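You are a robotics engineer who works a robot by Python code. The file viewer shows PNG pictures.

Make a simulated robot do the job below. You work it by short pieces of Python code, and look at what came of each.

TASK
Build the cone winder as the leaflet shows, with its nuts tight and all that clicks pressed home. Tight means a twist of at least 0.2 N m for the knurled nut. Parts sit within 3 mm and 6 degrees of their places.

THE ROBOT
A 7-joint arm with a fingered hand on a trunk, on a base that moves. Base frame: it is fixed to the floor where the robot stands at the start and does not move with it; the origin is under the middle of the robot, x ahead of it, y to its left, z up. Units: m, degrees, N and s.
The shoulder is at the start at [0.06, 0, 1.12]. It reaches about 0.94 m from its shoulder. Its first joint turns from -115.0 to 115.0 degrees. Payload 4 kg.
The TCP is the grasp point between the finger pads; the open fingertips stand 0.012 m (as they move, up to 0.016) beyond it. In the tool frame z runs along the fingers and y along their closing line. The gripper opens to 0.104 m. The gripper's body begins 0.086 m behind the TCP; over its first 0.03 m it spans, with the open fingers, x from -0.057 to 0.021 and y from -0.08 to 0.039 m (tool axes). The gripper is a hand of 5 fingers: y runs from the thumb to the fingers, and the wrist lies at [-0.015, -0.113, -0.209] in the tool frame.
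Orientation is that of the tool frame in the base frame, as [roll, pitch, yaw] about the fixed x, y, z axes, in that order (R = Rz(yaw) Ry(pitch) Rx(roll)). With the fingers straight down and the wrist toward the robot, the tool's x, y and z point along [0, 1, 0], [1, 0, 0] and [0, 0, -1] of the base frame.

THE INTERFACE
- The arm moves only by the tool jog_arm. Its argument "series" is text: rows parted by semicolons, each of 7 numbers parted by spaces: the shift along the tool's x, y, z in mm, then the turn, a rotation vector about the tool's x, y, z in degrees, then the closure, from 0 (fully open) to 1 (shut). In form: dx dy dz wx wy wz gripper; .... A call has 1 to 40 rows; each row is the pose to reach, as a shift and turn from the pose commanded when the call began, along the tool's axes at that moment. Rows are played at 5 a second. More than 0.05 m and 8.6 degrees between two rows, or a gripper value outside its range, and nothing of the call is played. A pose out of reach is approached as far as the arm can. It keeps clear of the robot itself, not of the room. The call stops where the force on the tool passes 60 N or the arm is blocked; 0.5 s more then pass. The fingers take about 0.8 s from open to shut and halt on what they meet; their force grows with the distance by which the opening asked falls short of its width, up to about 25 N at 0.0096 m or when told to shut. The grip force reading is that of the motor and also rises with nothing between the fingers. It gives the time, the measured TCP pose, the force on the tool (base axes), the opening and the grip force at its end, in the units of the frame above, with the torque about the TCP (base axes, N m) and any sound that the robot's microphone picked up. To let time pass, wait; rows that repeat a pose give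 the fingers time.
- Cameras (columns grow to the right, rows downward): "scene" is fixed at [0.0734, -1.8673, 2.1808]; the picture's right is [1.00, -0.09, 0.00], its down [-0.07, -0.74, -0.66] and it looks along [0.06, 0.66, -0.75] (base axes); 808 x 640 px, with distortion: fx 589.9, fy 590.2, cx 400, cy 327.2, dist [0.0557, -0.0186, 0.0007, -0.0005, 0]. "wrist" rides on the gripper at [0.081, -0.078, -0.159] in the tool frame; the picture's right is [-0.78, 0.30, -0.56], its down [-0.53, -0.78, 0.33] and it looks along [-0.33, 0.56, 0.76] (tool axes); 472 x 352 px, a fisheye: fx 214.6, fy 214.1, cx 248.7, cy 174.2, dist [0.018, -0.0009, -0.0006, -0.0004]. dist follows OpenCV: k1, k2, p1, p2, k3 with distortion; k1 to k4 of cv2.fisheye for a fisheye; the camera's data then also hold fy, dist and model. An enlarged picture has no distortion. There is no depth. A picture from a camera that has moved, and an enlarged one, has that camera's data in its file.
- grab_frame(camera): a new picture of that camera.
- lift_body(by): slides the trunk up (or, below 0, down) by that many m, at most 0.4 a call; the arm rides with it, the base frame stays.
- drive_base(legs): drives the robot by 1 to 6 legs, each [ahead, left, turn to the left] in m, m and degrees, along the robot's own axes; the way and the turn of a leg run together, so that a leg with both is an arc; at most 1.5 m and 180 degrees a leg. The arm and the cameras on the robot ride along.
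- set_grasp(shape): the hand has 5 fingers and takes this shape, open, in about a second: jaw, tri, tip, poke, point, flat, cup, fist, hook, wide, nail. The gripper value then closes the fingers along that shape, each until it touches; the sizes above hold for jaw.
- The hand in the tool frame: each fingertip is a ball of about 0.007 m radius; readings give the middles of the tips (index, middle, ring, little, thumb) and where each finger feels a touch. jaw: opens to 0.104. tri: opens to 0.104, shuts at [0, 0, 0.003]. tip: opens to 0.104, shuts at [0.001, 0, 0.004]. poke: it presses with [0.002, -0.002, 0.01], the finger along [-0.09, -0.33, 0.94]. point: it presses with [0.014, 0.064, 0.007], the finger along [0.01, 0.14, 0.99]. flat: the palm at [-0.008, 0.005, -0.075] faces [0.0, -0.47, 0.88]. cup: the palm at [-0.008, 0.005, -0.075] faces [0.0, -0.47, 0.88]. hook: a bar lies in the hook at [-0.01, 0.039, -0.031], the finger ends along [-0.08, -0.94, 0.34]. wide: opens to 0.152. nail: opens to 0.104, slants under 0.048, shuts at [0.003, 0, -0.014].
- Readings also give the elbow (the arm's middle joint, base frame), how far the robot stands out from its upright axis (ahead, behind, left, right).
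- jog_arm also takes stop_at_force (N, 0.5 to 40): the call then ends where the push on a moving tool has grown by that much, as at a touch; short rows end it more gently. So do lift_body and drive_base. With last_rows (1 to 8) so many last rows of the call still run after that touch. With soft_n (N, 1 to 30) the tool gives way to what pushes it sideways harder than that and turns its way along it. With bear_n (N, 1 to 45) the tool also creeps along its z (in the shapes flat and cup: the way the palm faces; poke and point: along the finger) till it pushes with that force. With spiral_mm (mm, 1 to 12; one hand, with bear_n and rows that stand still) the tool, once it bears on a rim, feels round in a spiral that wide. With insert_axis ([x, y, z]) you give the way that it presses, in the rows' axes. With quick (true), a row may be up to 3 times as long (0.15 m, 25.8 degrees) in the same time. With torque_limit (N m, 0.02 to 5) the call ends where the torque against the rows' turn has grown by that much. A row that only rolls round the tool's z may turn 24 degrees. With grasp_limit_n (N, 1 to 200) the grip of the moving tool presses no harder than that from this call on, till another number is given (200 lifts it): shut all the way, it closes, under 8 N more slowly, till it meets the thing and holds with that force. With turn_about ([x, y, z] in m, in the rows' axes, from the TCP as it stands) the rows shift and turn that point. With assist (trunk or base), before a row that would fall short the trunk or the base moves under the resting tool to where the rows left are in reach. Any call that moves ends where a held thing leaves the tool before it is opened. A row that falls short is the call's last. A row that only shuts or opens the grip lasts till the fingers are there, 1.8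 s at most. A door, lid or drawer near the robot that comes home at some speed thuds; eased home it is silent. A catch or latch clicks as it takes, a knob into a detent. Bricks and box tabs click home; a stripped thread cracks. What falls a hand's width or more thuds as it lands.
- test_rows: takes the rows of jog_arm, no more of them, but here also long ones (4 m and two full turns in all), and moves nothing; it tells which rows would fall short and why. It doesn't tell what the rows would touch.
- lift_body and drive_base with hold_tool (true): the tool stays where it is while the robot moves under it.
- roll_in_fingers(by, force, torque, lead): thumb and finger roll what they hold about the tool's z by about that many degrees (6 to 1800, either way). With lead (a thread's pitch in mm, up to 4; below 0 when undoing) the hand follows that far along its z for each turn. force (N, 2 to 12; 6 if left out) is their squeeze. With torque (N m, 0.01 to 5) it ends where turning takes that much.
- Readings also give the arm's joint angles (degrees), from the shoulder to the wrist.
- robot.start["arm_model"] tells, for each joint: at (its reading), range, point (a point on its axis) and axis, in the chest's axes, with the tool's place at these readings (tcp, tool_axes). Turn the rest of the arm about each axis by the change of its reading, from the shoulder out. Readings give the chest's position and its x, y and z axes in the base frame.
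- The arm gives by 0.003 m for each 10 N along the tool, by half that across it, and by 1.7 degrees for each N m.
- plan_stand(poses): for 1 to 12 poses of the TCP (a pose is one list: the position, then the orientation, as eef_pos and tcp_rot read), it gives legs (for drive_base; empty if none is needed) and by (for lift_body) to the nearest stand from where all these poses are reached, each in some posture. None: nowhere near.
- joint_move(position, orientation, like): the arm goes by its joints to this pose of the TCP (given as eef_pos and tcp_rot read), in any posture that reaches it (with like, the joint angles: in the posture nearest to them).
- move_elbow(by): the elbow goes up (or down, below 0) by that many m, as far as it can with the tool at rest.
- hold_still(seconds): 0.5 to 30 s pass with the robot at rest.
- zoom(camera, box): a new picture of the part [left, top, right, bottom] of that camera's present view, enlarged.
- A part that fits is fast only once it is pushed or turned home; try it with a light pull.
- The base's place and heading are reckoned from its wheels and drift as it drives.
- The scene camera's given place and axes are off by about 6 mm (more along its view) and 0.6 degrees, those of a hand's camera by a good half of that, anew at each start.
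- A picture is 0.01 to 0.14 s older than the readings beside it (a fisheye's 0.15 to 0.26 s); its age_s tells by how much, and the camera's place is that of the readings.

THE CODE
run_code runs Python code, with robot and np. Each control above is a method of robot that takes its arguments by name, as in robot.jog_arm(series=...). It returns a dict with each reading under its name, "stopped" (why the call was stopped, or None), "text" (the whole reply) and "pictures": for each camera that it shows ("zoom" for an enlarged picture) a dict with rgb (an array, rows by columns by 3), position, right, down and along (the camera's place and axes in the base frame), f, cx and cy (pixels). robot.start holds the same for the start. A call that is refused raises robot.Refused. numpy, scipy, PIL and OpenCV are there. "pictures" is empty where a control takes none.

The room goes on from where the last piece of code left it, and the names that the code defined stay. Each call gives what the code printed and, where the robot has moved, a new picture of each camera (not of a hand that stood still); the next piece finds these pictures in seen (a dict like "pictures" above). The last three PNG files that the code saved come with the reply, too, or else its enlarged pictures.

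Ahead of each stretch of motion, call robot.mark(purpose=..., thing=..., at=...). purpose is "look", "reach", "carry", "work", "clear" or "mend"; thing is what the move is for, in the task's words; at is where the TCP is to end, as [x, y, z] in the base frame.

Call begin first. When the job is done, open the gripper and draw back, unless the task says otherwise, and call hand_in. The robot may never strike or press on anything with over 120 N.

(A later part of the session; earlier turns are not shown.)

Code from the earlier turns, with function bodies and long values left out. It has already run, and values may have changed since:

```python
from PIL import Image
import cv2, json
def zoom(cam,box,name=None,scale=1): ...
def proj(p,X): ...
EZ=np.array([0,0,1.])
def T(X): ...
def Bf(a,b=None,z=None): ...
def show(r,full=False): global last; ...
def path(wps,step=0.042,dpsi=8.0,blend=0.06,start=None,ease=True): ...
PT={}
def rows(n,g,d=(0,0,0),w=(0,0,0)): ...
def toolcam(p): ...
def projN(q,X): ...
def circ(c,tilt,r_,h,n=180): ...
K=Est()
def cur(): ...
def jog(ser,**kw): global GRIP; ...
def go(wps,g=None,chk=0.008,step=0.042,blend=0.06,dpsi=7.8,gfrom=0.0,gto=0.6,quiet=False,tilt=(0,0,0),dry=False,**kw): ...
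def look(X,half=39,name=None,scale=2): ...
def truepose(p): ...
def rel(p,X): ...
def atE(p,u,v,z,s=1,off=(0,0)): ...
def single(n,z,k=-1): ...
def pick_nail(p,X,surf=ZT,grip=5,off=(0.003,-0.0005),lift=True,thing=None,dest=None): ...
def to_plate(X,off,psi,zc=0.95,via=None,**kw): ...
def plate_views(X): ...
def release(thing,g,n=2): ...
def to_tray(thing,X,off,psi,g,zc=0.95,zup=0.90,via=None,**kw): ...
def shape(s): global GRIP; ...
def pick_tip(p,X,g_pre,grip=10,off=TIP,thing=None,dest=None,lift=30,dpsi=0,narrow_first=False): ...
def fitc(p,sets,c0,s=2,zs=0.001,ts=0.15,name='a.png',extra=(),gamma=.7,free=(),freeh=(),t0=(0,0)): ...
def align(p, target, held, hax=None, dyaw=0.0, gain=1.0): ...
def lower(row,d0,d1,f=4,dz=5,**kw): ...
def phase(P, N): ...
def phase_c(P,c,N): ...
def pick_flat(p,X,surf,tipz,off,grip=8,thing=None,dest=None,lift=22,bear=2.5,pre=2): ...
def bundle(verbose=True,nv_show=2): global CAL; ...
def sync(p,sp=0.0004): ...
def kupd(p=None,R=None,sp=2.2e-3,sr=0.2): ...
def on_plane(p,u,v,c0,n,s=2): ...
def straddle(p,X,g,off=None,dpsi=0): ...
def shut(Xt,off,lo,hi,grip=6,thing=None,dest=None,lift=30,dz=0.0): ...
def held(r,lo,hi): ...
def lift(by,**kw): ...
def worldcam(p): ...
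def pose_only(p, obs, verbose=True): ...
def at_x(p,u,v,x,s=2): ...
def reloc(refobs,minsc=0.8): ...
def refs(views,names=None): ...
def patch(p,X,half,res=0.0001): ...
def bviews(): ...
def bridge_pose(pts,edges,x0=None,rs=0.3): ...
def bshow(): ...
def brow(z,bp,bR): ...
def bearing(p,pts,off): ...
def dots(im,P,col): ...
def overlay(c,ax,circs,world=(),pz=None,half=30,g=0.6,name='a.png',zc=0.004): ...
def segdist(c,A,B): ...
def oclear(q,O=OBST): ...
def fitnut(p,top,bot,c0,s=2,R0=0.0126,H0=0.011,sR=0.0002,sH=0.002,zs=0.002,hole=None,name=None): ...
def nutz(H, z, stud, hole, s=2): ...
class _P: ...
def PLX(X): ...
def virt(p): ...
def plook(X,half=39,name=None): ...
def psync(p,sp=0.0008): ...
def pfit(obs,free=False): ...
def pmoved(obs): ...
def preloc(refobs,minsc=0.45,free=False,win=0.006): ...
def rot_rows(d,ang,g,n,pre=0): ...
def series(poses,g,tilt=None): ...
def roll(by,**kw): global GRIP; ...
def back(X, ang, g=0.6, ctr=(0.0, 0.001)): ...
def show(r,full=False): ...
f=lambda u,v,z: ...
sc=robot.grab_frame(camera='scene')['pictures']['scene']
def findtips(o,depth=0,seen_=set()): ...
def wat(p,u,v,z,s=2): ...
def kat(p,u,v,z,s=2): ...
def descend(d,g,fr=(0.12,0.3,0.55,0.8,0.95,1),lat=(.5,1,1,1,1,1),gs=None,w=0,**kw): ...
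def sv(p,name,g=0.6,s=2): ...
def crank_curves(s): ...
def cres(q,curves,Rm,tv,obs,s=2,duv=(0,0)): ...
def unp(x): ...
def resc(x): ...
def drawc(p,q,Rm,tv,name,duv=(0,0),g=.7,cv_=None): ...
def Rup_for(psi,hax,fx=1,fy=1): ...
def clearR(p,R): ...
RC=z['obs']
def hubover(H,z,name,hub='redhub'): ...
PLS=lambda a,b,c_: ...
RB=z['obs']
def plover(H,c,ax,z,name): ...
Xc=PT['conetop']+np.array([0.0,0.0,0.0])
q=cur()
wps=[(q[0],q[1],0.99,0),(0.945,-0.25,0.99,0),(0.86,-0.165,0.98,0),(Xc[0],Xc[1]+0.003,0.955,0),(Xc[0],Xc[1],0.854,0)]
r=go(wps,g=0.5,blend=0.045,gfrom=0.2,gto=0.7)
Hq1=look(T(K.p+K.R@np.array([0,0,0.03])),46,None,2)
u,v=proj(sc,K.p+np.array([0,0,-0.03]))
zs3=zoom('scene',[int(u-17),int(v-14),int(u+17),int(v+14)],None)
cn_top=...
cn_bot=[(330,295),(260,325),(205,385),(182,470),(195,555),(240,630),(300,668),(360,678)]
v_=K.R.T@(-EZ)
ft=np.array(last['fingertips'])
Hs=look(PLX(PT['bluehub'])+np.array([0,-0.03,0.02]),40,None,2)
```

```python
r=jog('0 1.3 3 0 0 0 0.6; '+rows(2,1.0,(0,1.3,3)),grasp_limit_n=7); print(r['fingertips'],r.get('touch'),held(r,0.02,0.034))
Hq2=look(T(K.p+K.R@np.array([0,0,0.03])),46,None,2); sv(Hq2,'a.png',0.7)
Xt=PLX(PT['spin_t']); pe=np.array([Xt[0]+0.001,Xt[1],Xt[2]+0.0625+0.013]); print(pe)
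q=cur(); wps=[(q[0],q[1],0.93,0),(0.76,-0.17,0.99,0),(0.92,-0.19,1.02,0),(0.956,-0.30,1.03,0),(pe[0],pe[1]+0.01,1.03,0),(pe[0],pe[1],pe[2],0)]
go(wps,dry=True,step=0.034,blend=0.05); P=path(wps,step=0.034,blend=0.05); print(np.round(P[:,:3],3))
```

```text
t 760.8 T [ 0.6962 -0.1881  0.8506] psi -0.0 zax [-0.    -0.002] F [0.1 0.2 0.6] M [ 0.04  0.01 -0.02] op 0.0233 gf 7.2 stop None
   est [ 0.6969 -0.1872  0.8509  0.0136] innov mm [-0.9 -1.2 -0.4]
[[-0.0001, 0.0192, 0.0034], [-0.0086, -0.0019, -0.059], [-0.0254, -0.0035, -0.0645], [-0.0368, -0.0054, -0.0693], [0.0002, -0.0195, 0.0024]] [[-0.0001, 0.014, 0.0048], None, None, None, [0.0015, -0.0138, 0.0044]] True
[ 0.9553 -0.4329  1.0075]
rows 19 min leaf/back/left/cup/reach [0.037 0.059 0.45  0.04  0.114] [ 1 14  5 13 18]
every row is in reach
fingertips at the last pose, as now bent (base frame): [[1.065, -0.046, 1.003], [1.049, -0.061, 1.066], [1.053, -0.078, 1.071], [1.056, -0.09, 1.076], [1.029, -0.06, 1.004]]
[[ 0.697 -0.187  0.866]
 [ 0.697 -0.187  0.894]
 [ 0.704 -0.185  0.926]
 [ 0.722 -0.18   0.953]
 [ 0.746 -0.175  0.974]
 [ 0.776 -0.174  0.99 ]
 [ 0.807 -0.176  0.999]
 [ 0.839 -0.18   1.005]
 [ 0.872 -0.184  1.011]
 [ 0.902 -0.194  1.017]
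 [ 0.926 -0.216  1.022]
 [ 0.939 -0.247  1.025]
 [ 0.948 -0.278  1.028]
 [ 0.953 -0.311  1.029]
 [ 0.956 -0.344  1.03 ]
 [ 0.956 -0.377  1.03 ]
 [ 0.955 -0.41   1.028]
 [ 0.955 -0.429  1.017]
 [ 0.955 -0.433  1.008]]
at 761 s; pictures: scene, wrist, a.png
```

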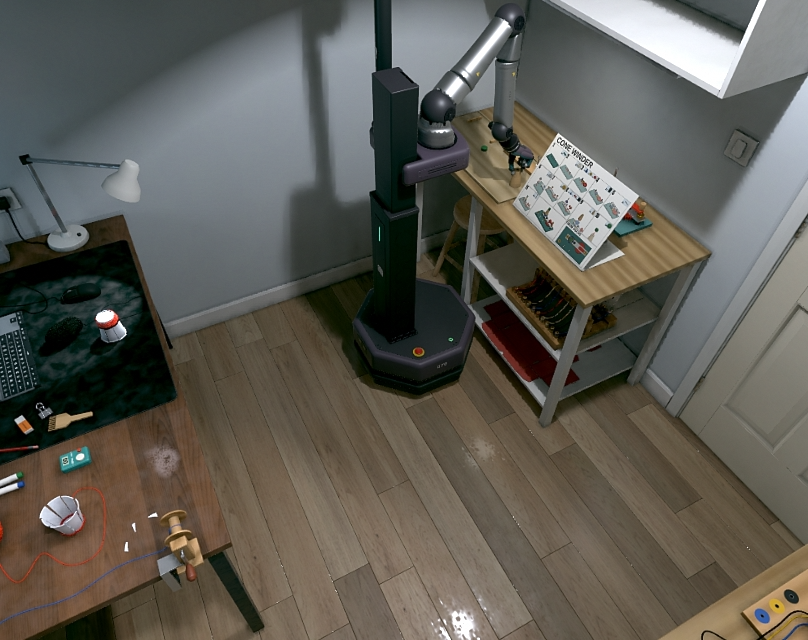

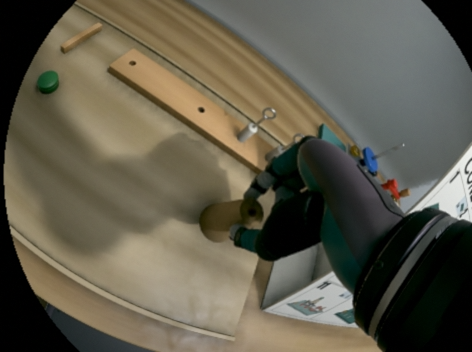

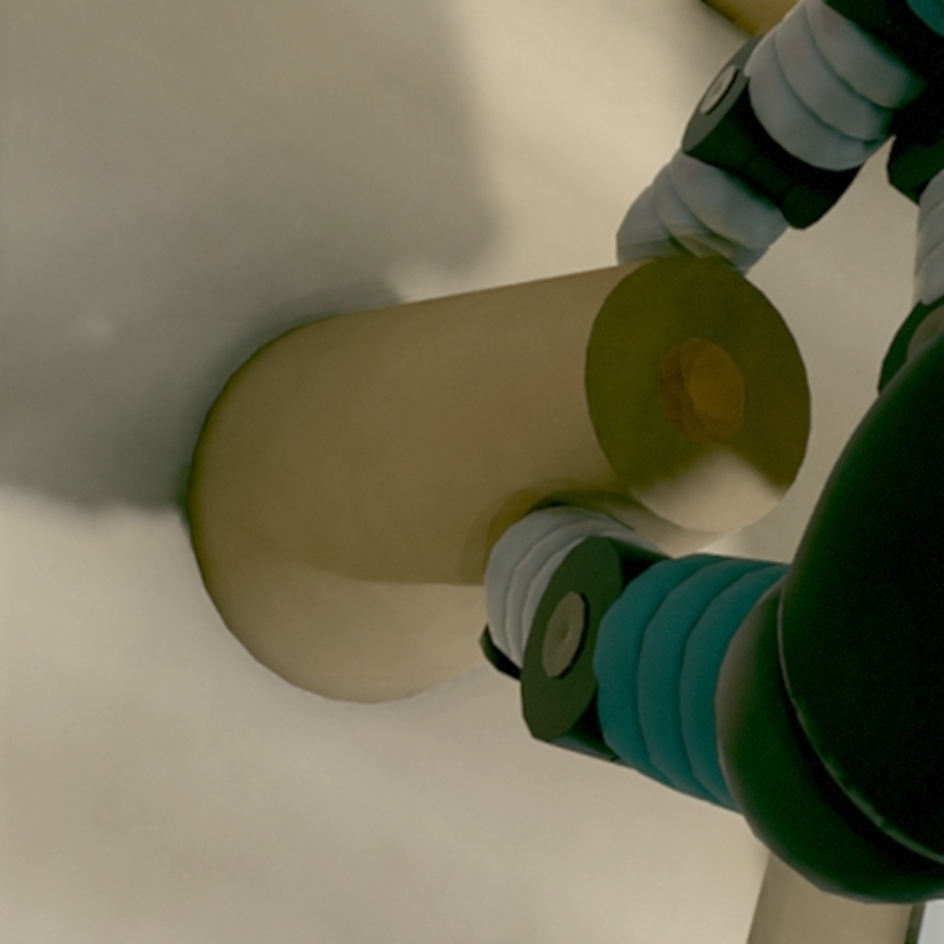

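```python
robot.mark(purpose='carry',thing='cone',at=Bf(Xt[0],Xt[1],0.917).tolist())
wps=[(q[0],q[1],0.93,0),(0.76,-0.17,0.985,0),(0.92,-0.19,1.01,0),(0.956,-0.30,1.02,0),(pe[0],pe[1]+0.01,1.022,0),(pe[0],pe[1],pe[2],0)]
r=go(wps,step=0.034,blend=0.05); print(r['fingertips'],r.get('touch'))
z=preloc([o for o in RB if o[1]!='cFL']+[o for o in RC if o[1]=='sL_t'],free=True); RN=z['obs']
Hq3=look(T(K.p+K.R@np.array([0,0,0.045])),50,None,2); sv(Hq3,'a.png',0.7)
u,v=proj(sc,K.p+np.array([0,0,-0.045]))
zs4=zoom('scene',[int(u-17),int(v-14),int(u+17),int(v+14)],None); sv(zs4,'b.png',0.7)
```

```text
rows 19 min leaf/back/left/cup/reach [0.037 0.059 0.45  0.046 0.114] [ 1 14  5 13 18]
t 765.9 T [ 0.9534 -0.4344  1.0075] psi 0.1 zax [0.003 0.002] F [-0.4 -1.3  0. ] M [ 0.02 -0.01 -0.01] op 0.0236 gf 7.3 stop None
   est [ 0.9549 -0.4333  1.0075  0.0298] innov mm [-1.9 -1.5  0. ]
   q [38.5, 59.4, 28.2, 67.7, -15.5, 22.8, -18.1] elbow [ 0.5379 -0.4083  1.3954] ideal [ 0.5729 -0.3341  1.4091] armclear 0.145
[[-0.0001, 0.0192, 0.0034], [-0.0086, -0.0019, -0.059], [-0.0254, -0.0035, -0.0645], [-0.0368, -0.0054, -0.0693], [0.0008, -0.0188, 0.0029]] [[-0.0001, 0.0145, 0.0038], None, None, None, [0.0014, -0.0137, 0.0039]]
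   pose E mm [ 1.3  0.5 -1.4] deg [-0.02  0.01  0.1 ] {'cBL': 0.12, 'h1': 0.03, 'h2': 0.15, 'ten_t': 0.12, 'cFR': 0.02, 'sL_t': 0.07}
   plate moved mm [-2.7 -3.8  0. ] deg -0.51
   pose E mm [ 0.   0.  -1.4] deg [-0.02  0.01  0.  ] {'cBL': 0.12, 'h1': 0.03, 'h2': 0.15, 'ten_t': 0.12, 'cFR': 0.02, 'sL_t': 0.07}
at 766 s; pictures: scene, wrist, a.png, b.png
```

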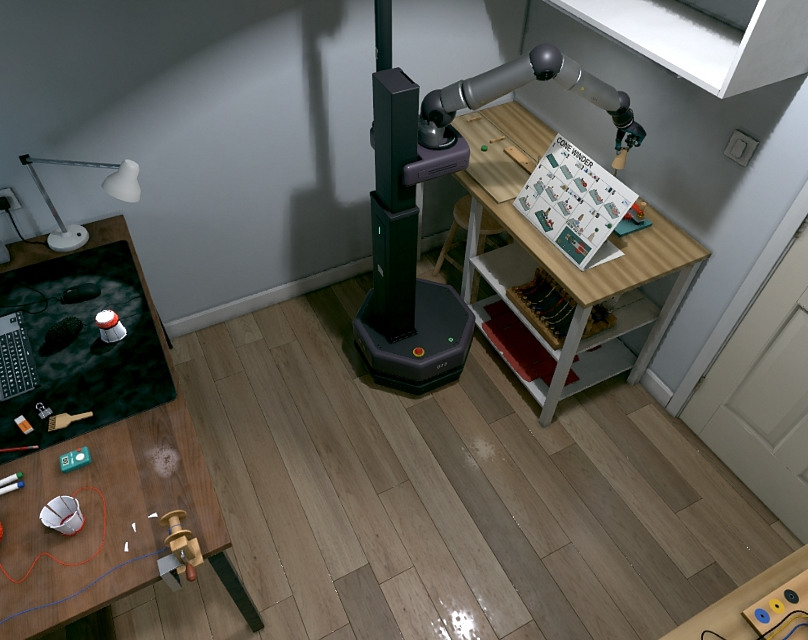

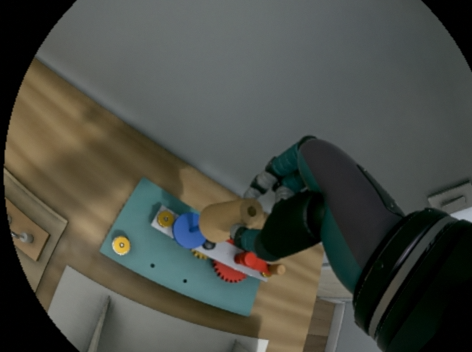

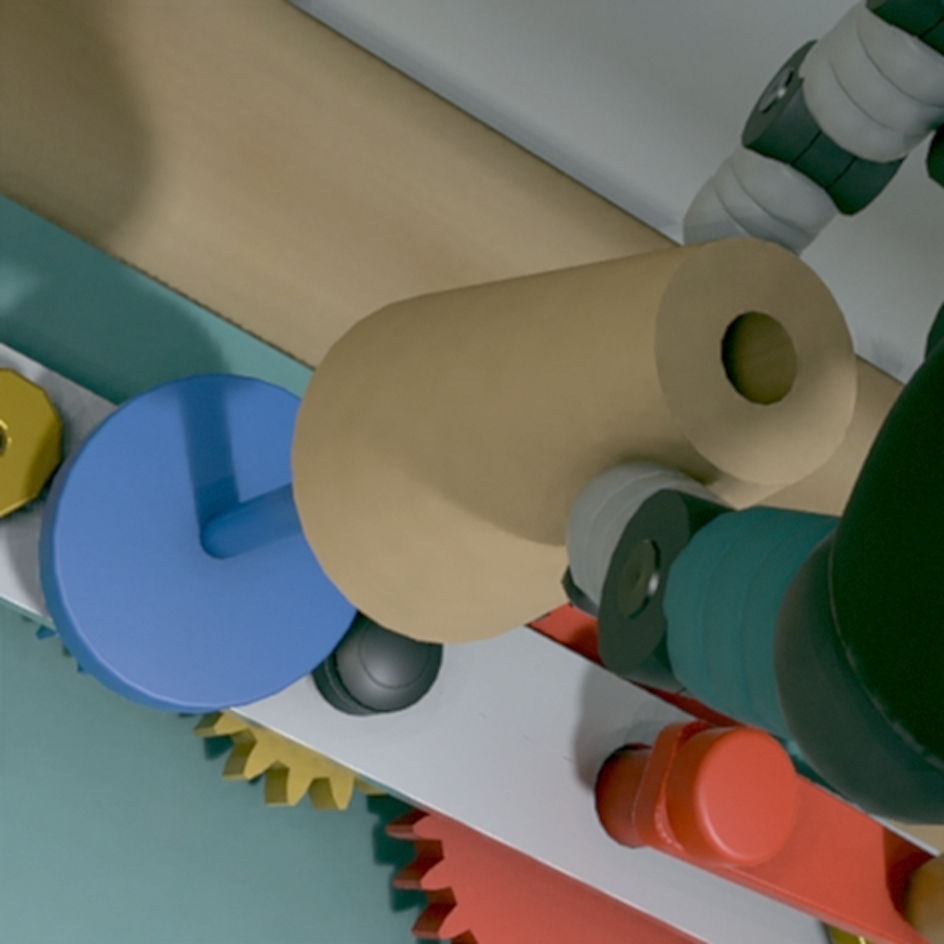

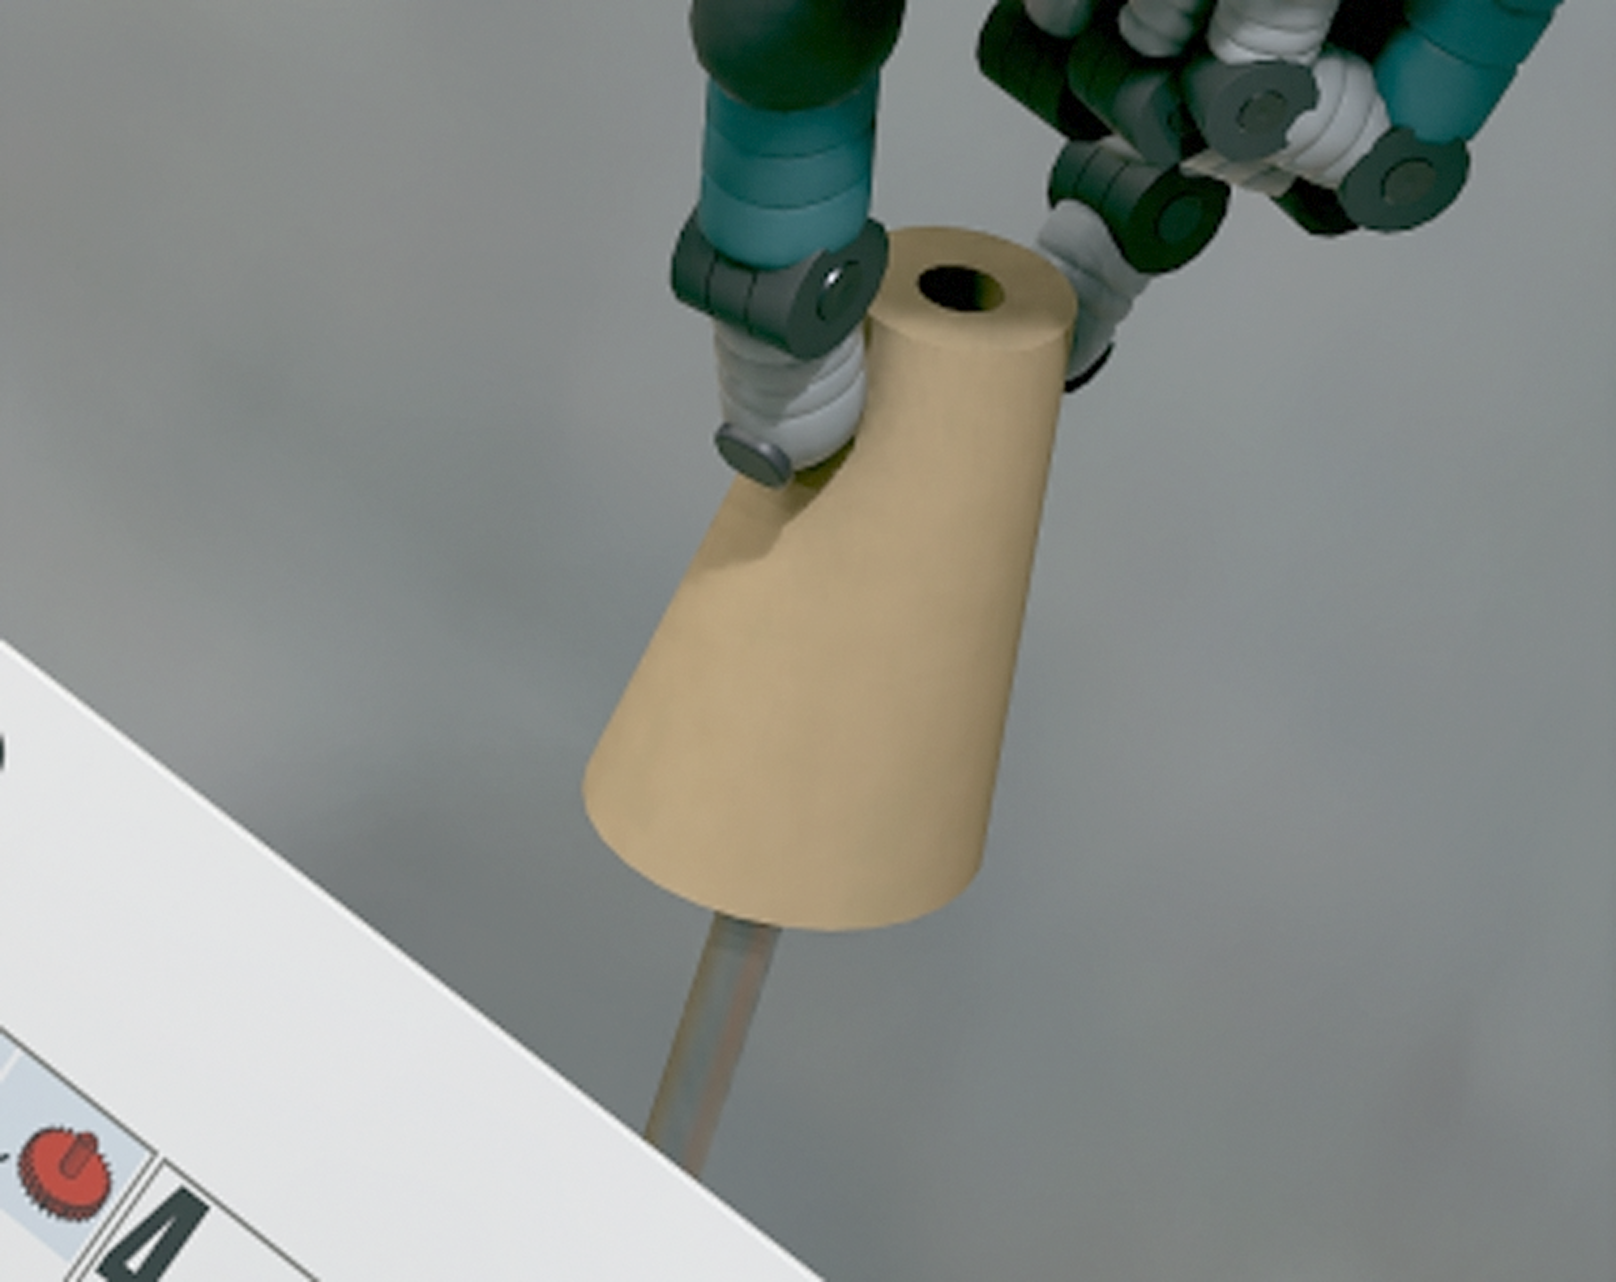

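```python
cn_top3=[(745,237),(790,253),(832,295),(855,355),(852,415),(828,462),(780,485),(735,477),(692,445),(662,390),(656,330),(670,280),(705,245)]
cn_bot3=[(400,301),(345,335),(305,395),(291,465),(303,535),(340,592),(395,632),(450,643),(500,635)]
cn_bore=[(755,311),(785,327),(796,362),(788,393),(763,404),(735,390),(722,355),(730,323)]
CN=lambda a,b:[(0.01285,0,a),(0.023,0.069,b)]
c5,ax5=fitc(Hq3,CN(cn_top3,cn_bot3)+[(0.0047,0,cn_bore)],np.array([0,0,-0.0065]),zs=0.0015,ts=0.1,name='a.png',free=(2,))
CB=c5+ax5*0.069; print('bottom',CB*1000)
row=align(z,PT['spin_t'],CB)
t_,R_=truepose(z); vz=R_.T@(-EZ); print('vz',vz)
# platter in this view
pl5=[(210,375),(260,381),(140,395),(85,440),(55,500),(52,570),(70,630),(110,678),(170,705),(230,707),(290,685),(335,648)]
cp,axp=fitc(Hq3,[(0.02755,0,pl5),(0.004,-0.001,[(201,538),(207,522),(208,552),(222,558)])],rel(z,PT['bluehub']+np.array([0,0,0.0095])),zs=0.0003,ts=0.001,name=None,t0=(-vz[1],vz[0]))
print('platter centre offset (tool mm)',(cp-rel(z,PT['bluehub']+np.array([0,0,0.0095])))*1000)
# scene: spindle edges against the cone
def linecen(img,rowsv,x0,x1):
    out=[]
    return out
for nm,X_ in [('cone top',t_+R_@c5),('cone bottom',t_+R_@CB),('spin top',Bf(PT['spin_t'])),('spin -20',Bf(PT['spin_t'])-EZ*0.02),('spin -45',Bf(PT['spin_t'])-EZ*0.045)]:
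    print(nm,projN(zs4,K.p+K.R@(R_.T@(X_-t_)))*2)
g=zs4['rgb'].astype(float); im=np.clip((g-g[460:600,300:420].mean((0,1)))*5+128,0,255).astype(np.uint8)
Image.fromarray(cv2.resize(im[400:620,270:520],None,fx=4,fy=4,interpolation=cv2.INTER_CUBIC)).save('b.png')
```

```text
centre mm [-0.81 -0.49 -7.31] axis [ 0.011 -0.012  1.   ] rms px 0.62 r,h [(12.85, 0.0), (23.0, 69.0), (4.85, 0.0)]
bottom [-0.0759 -1.3085 61.6812]
gap 11.3 row at entry 1.14 1.56 11.29 0.00 0.00 0.00 1.0000
vz [-0.0013 -0.0061  1.    ]
centre mm [  1.44  -0.92 151.07] axis [-0.001 -0.006  1.   ] rms px 1.15 r,h [(27.55, 0.0), (4.0, -1.0)]
platter centre offset (tool mm) [ 0.5083 -0.652  -0.0976]
cone top [948.7253 263.0763]
cone bottom [775.8504 784.6638]
spin top [753.9126 859.4694]
spin -20 [ 707.7992 1005.6892]
spin -45 [ 651.029  1185.7001]
at 766 s; pictures: a.png, b.png
```

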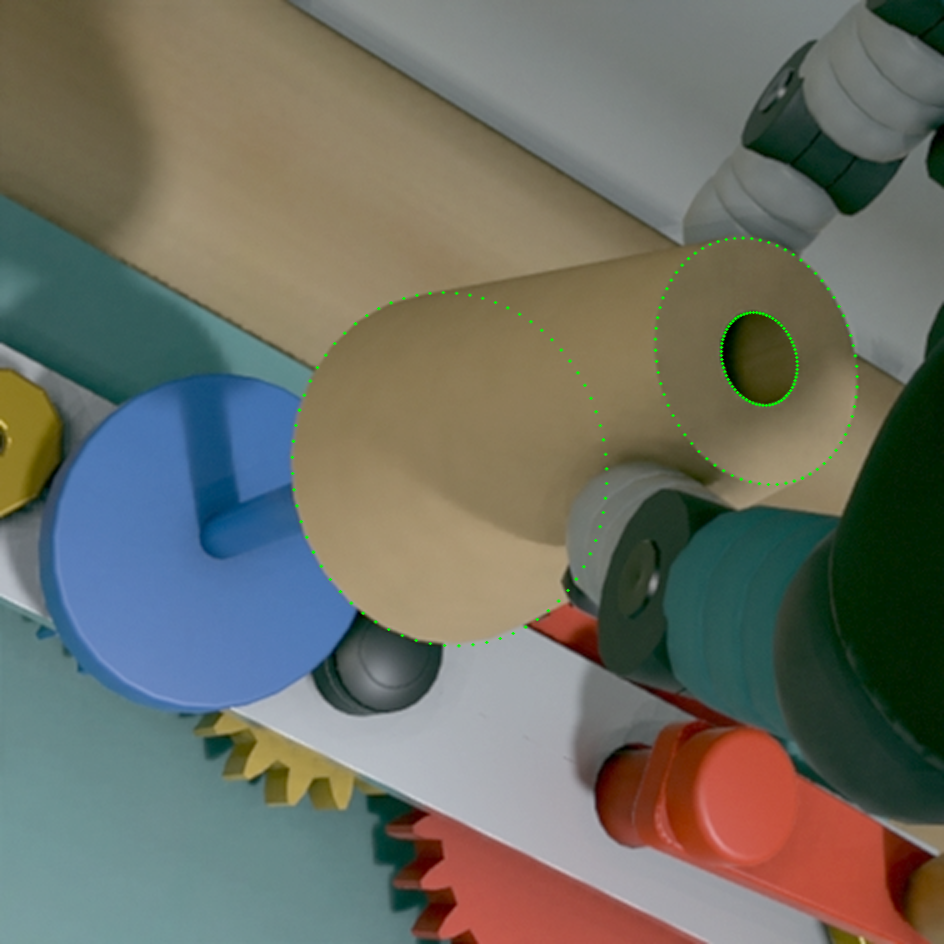

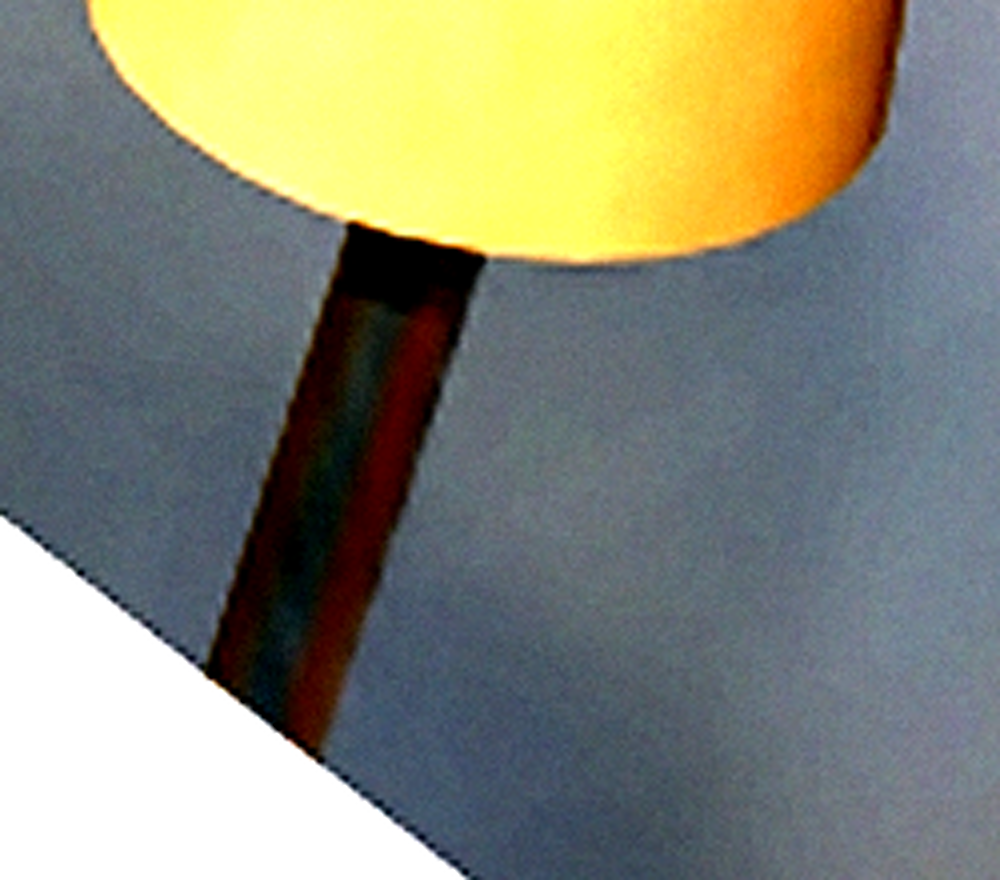

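```python
ST=PT['spin_t']+np.array([-0.0005,0.0005,0])
row=align(z,ST,CB)
r=jog(row(-6)+';'+row(-2.5))
z=preloc(RN); row=align(z,ST,CB)
def cnover(H,c,ax,name):
    im=cv2.resize((255*(H['rgb']/255.)**0.7).astype(np.uint8),None,fx=2,fy=2,interpolation=cv2.INTER_CUBIC); q_=toolcam(H)
    for r_,h in [(0.01285,0),(0.00485,0),(0.023,0.069)]: dots(im,projN(q_,circ(np.array(c),(-ax[1],ax[0]),r_,h,60)),(0,255,0))
    Image.fromarray(im).save(name)
Hq4=look(T(K.p+K.R@np.array([0,0,0.045])),50,None,2); cnover(Hq4,c5,ax5,'a.png')
```

```text
gap 11.3 row at entry 1.64 1.06 11.29 0.00 0.00 0.00 1.0000
t 766.7 T [ 0.9547 -0.4324  0.9976] psi 0.1 zax [0.002 0.002] F [ 0.9  0.9 -0.6] M [-0.01  0.    0.02] op 0.0236 gf 6.8 stop None
   est [ 0.9536 -0.4328  0.9964 -0.0313] innov mm [1.2 0.5 1.4]
   pose E mm [-2.3 -0.3 -0. ] deg [ 0.01  0.   -0.03] {'cBL': 0.07, 'h1': 0.07, 'h2': 0.13, 'ten_t': 0.16, 'cFR': 0.05, 'sL_t': 0.22}
gap 4.5 row at entry -0.20 -0.28 4.50 0.00 0.00 0.00 1.0000
at 767 s; pictures: scene, wrist, a.png
```

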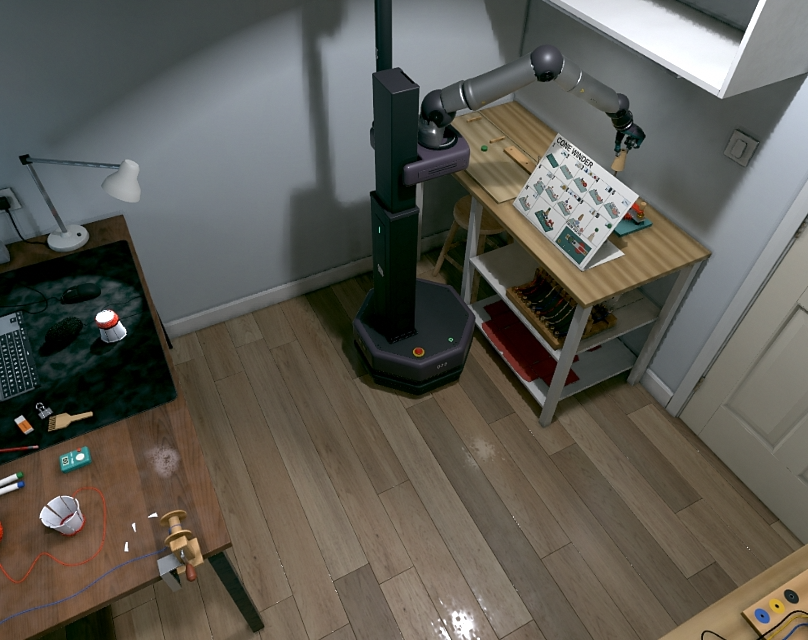

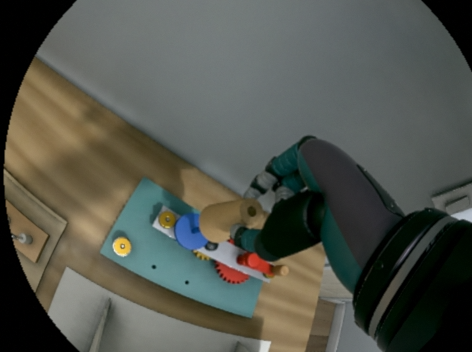

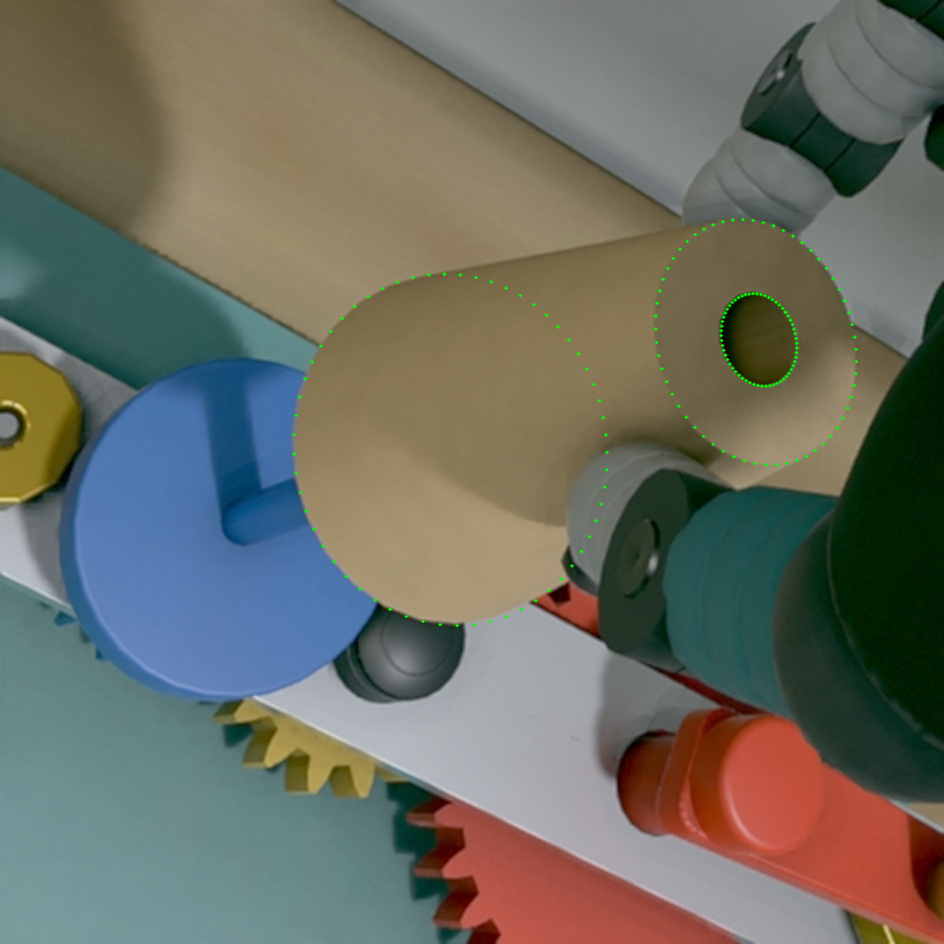

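```python
def rowplus(row,d,e):
    v=np.array(row(d).split(),float); v[:2]+=e; return ' '.join('%.2f'%x for x in v[:6])+' %.4f'%v[6]
ds=[-1.5,2,6,11,16,21,26,31,36,41,46,51,56,61,66,71,75,78,81]
r=jog('; '.join(rowplus(row,d,np.array([0.8,-0.4])*max(d,0)/78) for d in ds),stop_at_force=3.5); print(r['fingertips'],r.get('touch'))
z=preloc(RB[:5]); row=align(z,ST,CB)
Hq5=look(T(K.p+K.R@np.array([0,0,0.04])),50,None,2); cnover(Hq5,c5,ax5,'a.png')
```

```text
t 771.2 T [ 0.9558 -0.4323  0.9174] psi -0.1 zax [0.003 0.002] F [-1.1 -0.5  0.8] M [-0.01  0.02  0.02] op 0.0246 gf 6.9 stop stopped in row 19: the force on the tool changed by as much as was asked; the commanded pose now lies on the row's line, as far along as the tool got
   EXTRA {'stopped in row 19': "the force on the tool changed by as much as was asked; the commanded pose now lies on the row's line, as far along as the tool got"}
   est [ 0.9536 -0.4321  0.9173 -0.086 ] innov mm [ 2.7 -0.2  4.7]
[[0.0012, 0.0184, 0.0033], [-0.0086, -0.0019, -0.059], [-0.0254, -0.0035, -0.0645], [-0.0368, -0.0054, -0.0693], [-0.0002, -0.0207, 0.0024]] [[-0.0005, 0.014, 0.0038], None, None, None, [0.0012, -0.0136, 0.0031]]
   pose E mm [-2.1 -0.4 -0.9] deg [-0.03  0.03  0.01] {'cBL': 0.18, 'h1': 0.03, 'h2': 0.14, 'ten_t': 0.14, 'cFR': 0.04}
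gap -77.3 row at entry -1.30 -0.86 -77.34 0.00 0.00 0.00 1.0000
at 771 s; pictures: scene, wrist, a.png
```

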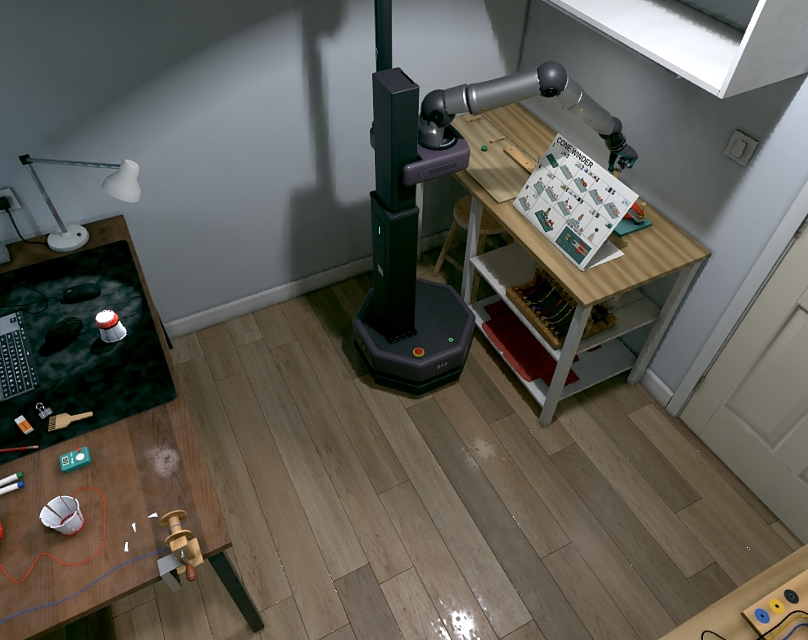

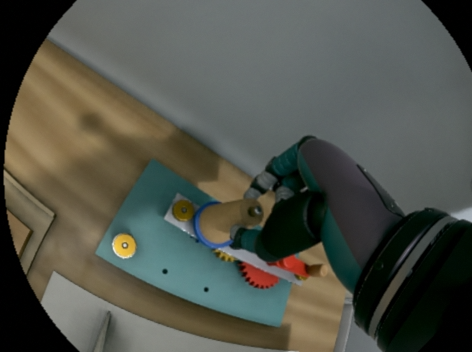

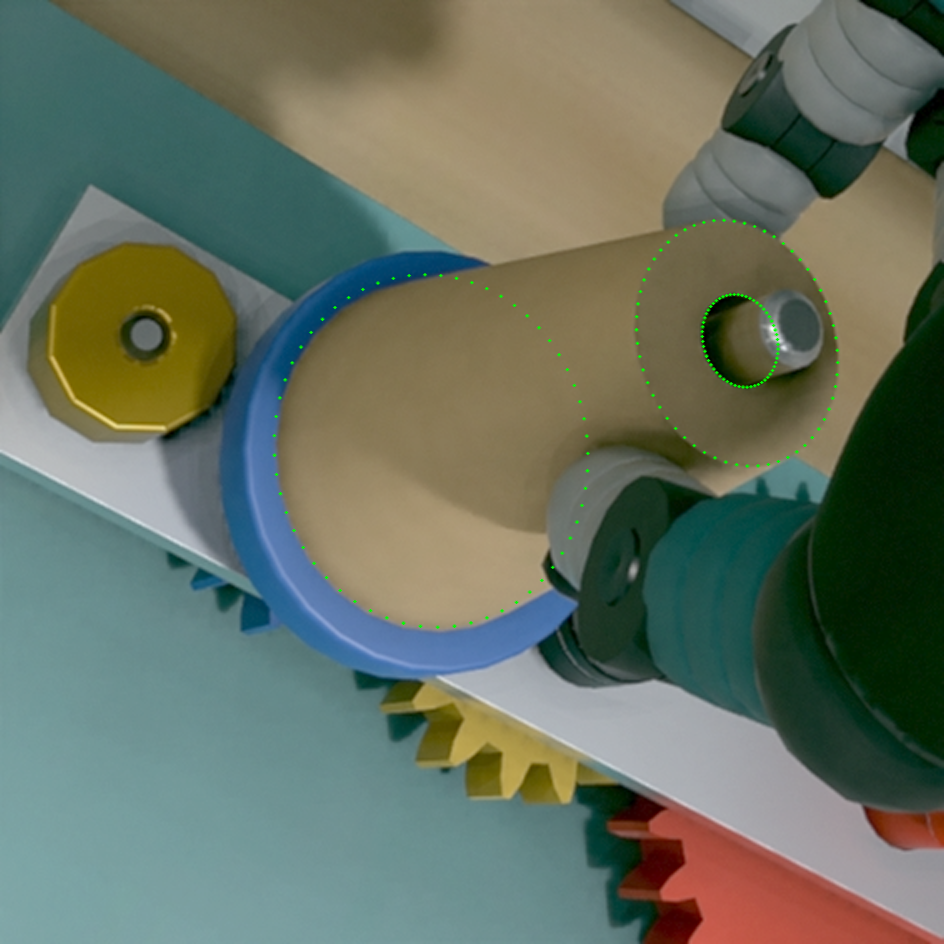

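```python
q=cur(); robot.mark(purpose='clear',thing='cone',at=Bf(q[0],q[1],q[2]+0.06).tolist())
r=jog('0 0 0 0 0 0 0.6; 0 0 -0.5 0 0 0 0.55')
Xg=PT['green']+np.array([0.001,0.0005,0])
robot.mark(purpose='reach',thing='green cap',at=Bf(Xg[0],Xg[1],0.799).tolist())
q=cur(); wps=[(q[0],q[1],0.99,0),(0.945,-0.24,0.985,0),(0.85,-0.05,0.95,0),(Xg[0],Xg[1],0.89,0),(Xg[0],Xg[1],0.822,0)]
r=go(wps,g=0.55,blend=0.05); print(r['fingertips'],r.get('touch'))
Hg1=look(Xg,30,None,2); sv(Hg1,'a.png',0.6)
u,v=proj(sc,K.p+np.array([0,0,-0.02]))
zs5=zoom('scene',[int(u-17),int(v-14),int(u+17),int(v+14)],None); sv(zs5,'b.png',0.7)
```

```text
t 772.9 T [ 0.9552 -0.4303  0.9178] psi -0.1 zax [0.003 0.002] F [-0.8  0.3 -0.8] M [0.01 0.03 0.  ] op 0.0464 gf 0.2 stop None
   est [ 0.9548 -0.4313  0.917  -0.047 ] innov mm [0.4 1.1 0.9]
rows 19 min leaf/back/left/cup/reach [0.073 0.06  0.194 0.061 0.11 ] [ 0  0 17  5  0]
t 778.0 T [0.7216 0.0791 0.8243] psi -0.0 zax [-0.    -0.005] F [-0.7  0.8 -0.1] M [-0.03  0.02 -0.04] op 0.047 gf 0.1 stop None
   est [0.7214 0.0812 0.8228 0.0018] innov mm [ 0.3 -3.1  2.3]
   q [-68.9, 71.2, -31.9, 99.0, 21.9, -6.3, 40.4] elbow [0.423  0.09   1.3293] ideal [ 0.5349 -0.002   1.3671] armclear 0.338
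[[0.0002, 0.0295, 0.0045], [-0.0096, -0.0041, -0.0469], [-0.0255, -0.0072, -0.0544], [-0.0352, -0.0079, -0.0623], [-0.0002, -0.0311, 0.0026]] None
at 778 s; pictures: scene, wrist, a.png, b.png
```

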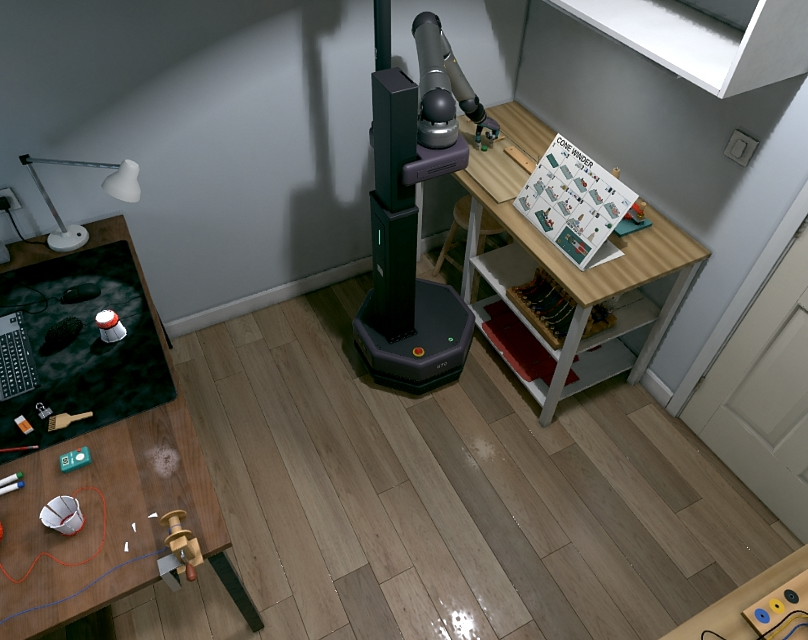

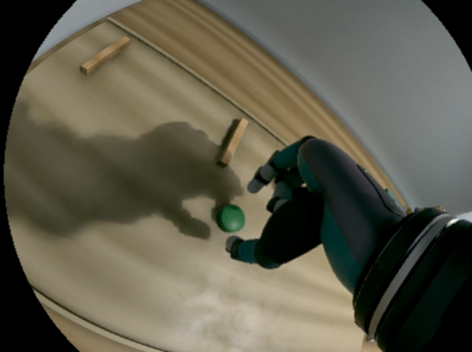

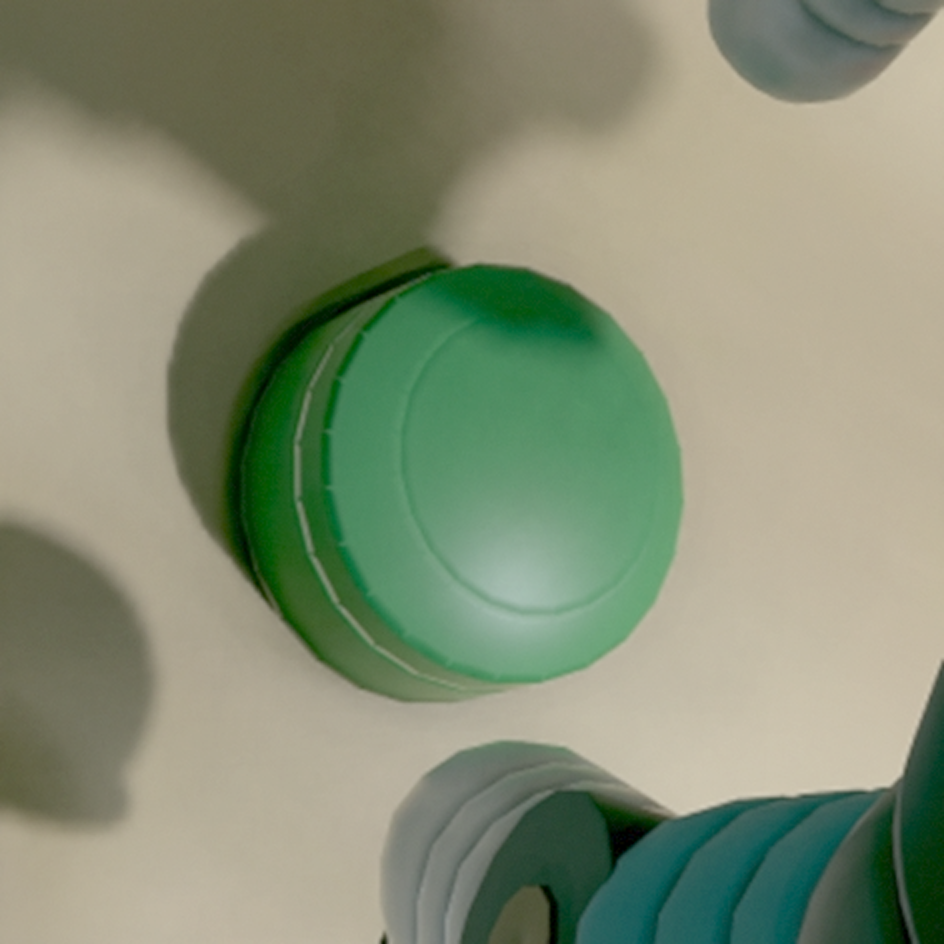

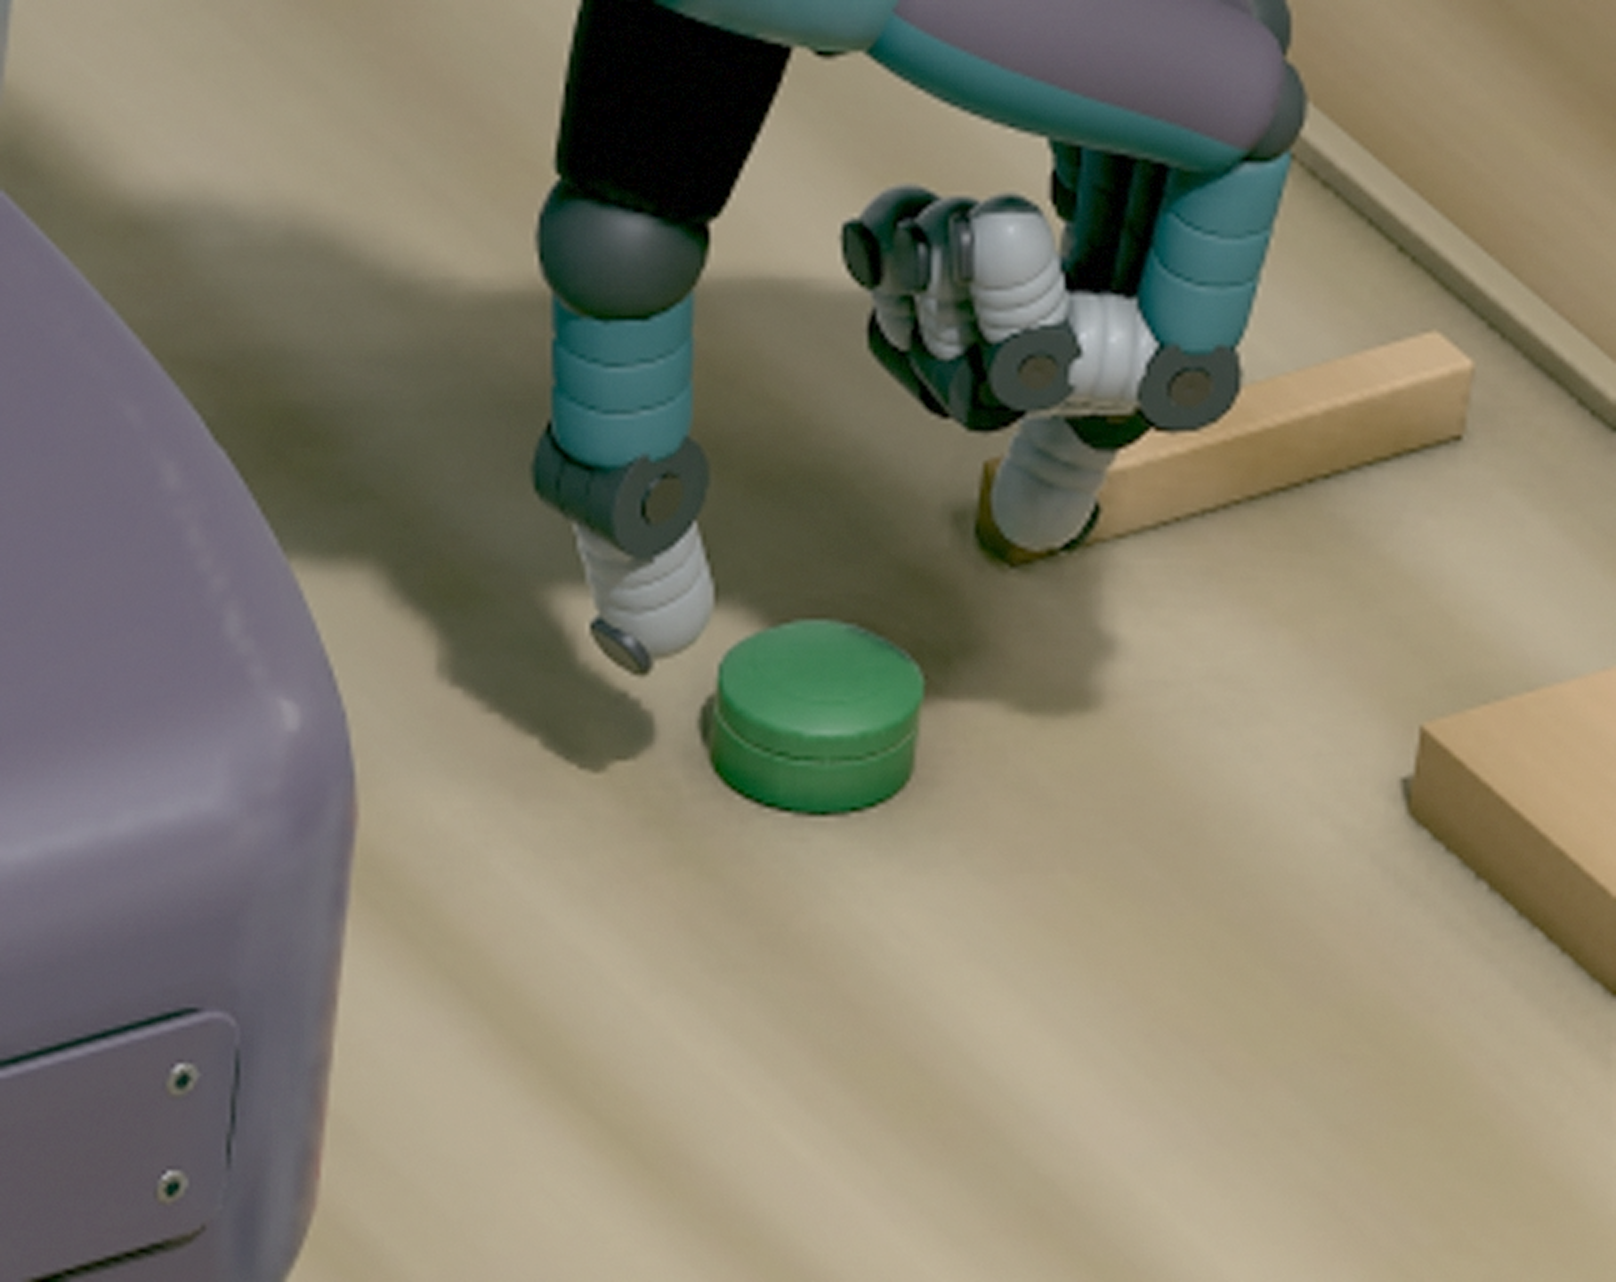

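```python
g_in=[(403,450),(412,385),(445,335),(410,510),(440,570),(490,605),(545,613),(600,595),(640,550)]
g_rim=[(490,264),(560,282),(625,335),(670,410),(683,490),(668,570),(630,635),(575,675),(510,682),(450,664),(385,615),(342,545),(329,460),(340,380),(380,312),(430,275)]
g_seam=[(296,445),(305,400),(335,338),(299,500),(315,560),(345,612),(400,662),(460,688)]
g_bot=[(243,470),(252,420),(285,355),(246,540),(270,600),(315,655),(365,690),(420,702)]
GS=lambda a,b,c_,d:[(0.009,0,a),(0.0125,0.0025,b),(0.013,0.0065,c_),(0.013,0.0145,d)]
v_=K.R.T@(-EZ); ft=np.array(last['fingertips'])
print('index',projN(zs5,K.p+K.R@ft[0])*2,'thumb',projN(zs5,K.p+K.R@ft[4])*2)
for zt in (0.019,0.021,0.023,0.025):
    c,ax=fitc(Hg1,GS(g_in,g_rim,g_seam,g_bot),np.array([0,0,zt]),zs=0.0001,ts=0.001,name='a.png',free=(0,1,2,3),freeh=(1,2,3),t0=(-v_[1],v_[0]))
    C_=projN(zs5,K.p+circ(c,(0,0),0.013,0.0145)@K.R.T)*2; print('   scene bottom: left,right,low',C_[:,0].min(),C_[:,0].max(),C_[:,1].max(),T(K.p+K.R@c))
```

```text
index [1026.1616  499.631 ] thumb [647.156  598.8461]
centre mm [ 0.78 -2.23 19.  ] axis [0.004 0.    1.   ] rms px 0.89 r,h [(9.83, 0.0), (13.63, 2.68), (13.93, 6.22), (13.77, 14.55)]
   scene bottom: left,right,low 706.0366750801159 898.3954877687493 799.3116258975069 [0.7193 0.0819 0.8039]
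centre mm [-0.12 -1.37 21.  ] axis [0.004 0.    1.   ] rms px 0.89 r,h [(9.94, 0.0), (13.78, 2.71), (14.08, 6.29), (13.92, 14.71)]
   scene bottom: left,right,low 713.5740395514485 905.8456249640967 814.1021362568536 [0.7202 0.081  0.8019]
centre mm [-1.03 -0.5  23.  ] axis [0.004 0.    1.   ] rms px 0.89 r,h [(10.05, 0.0), (13.93, 2.74), (14.24, 6.36), (14.07, 14.88)]
   scene bottom: left,right,low 721.1042101640869 913.2886471499442 828.8784776186994 [0.7211 0.0801 0.7999]
centre mm [-1.94  0.37 25.  ] axis [0.004 0.    1.   ] rms px 0.89 r,h [(10.16, 0.0), (14.09, 2.77), (14.4, 6.43), (14.23, 15.04)]
   scene bottom: left,right,low 728.6271974045603 920.724564705924 843.6406702803506 [0.722  0.0792 0.798 ]
at 778 s; pictures: a.png
```

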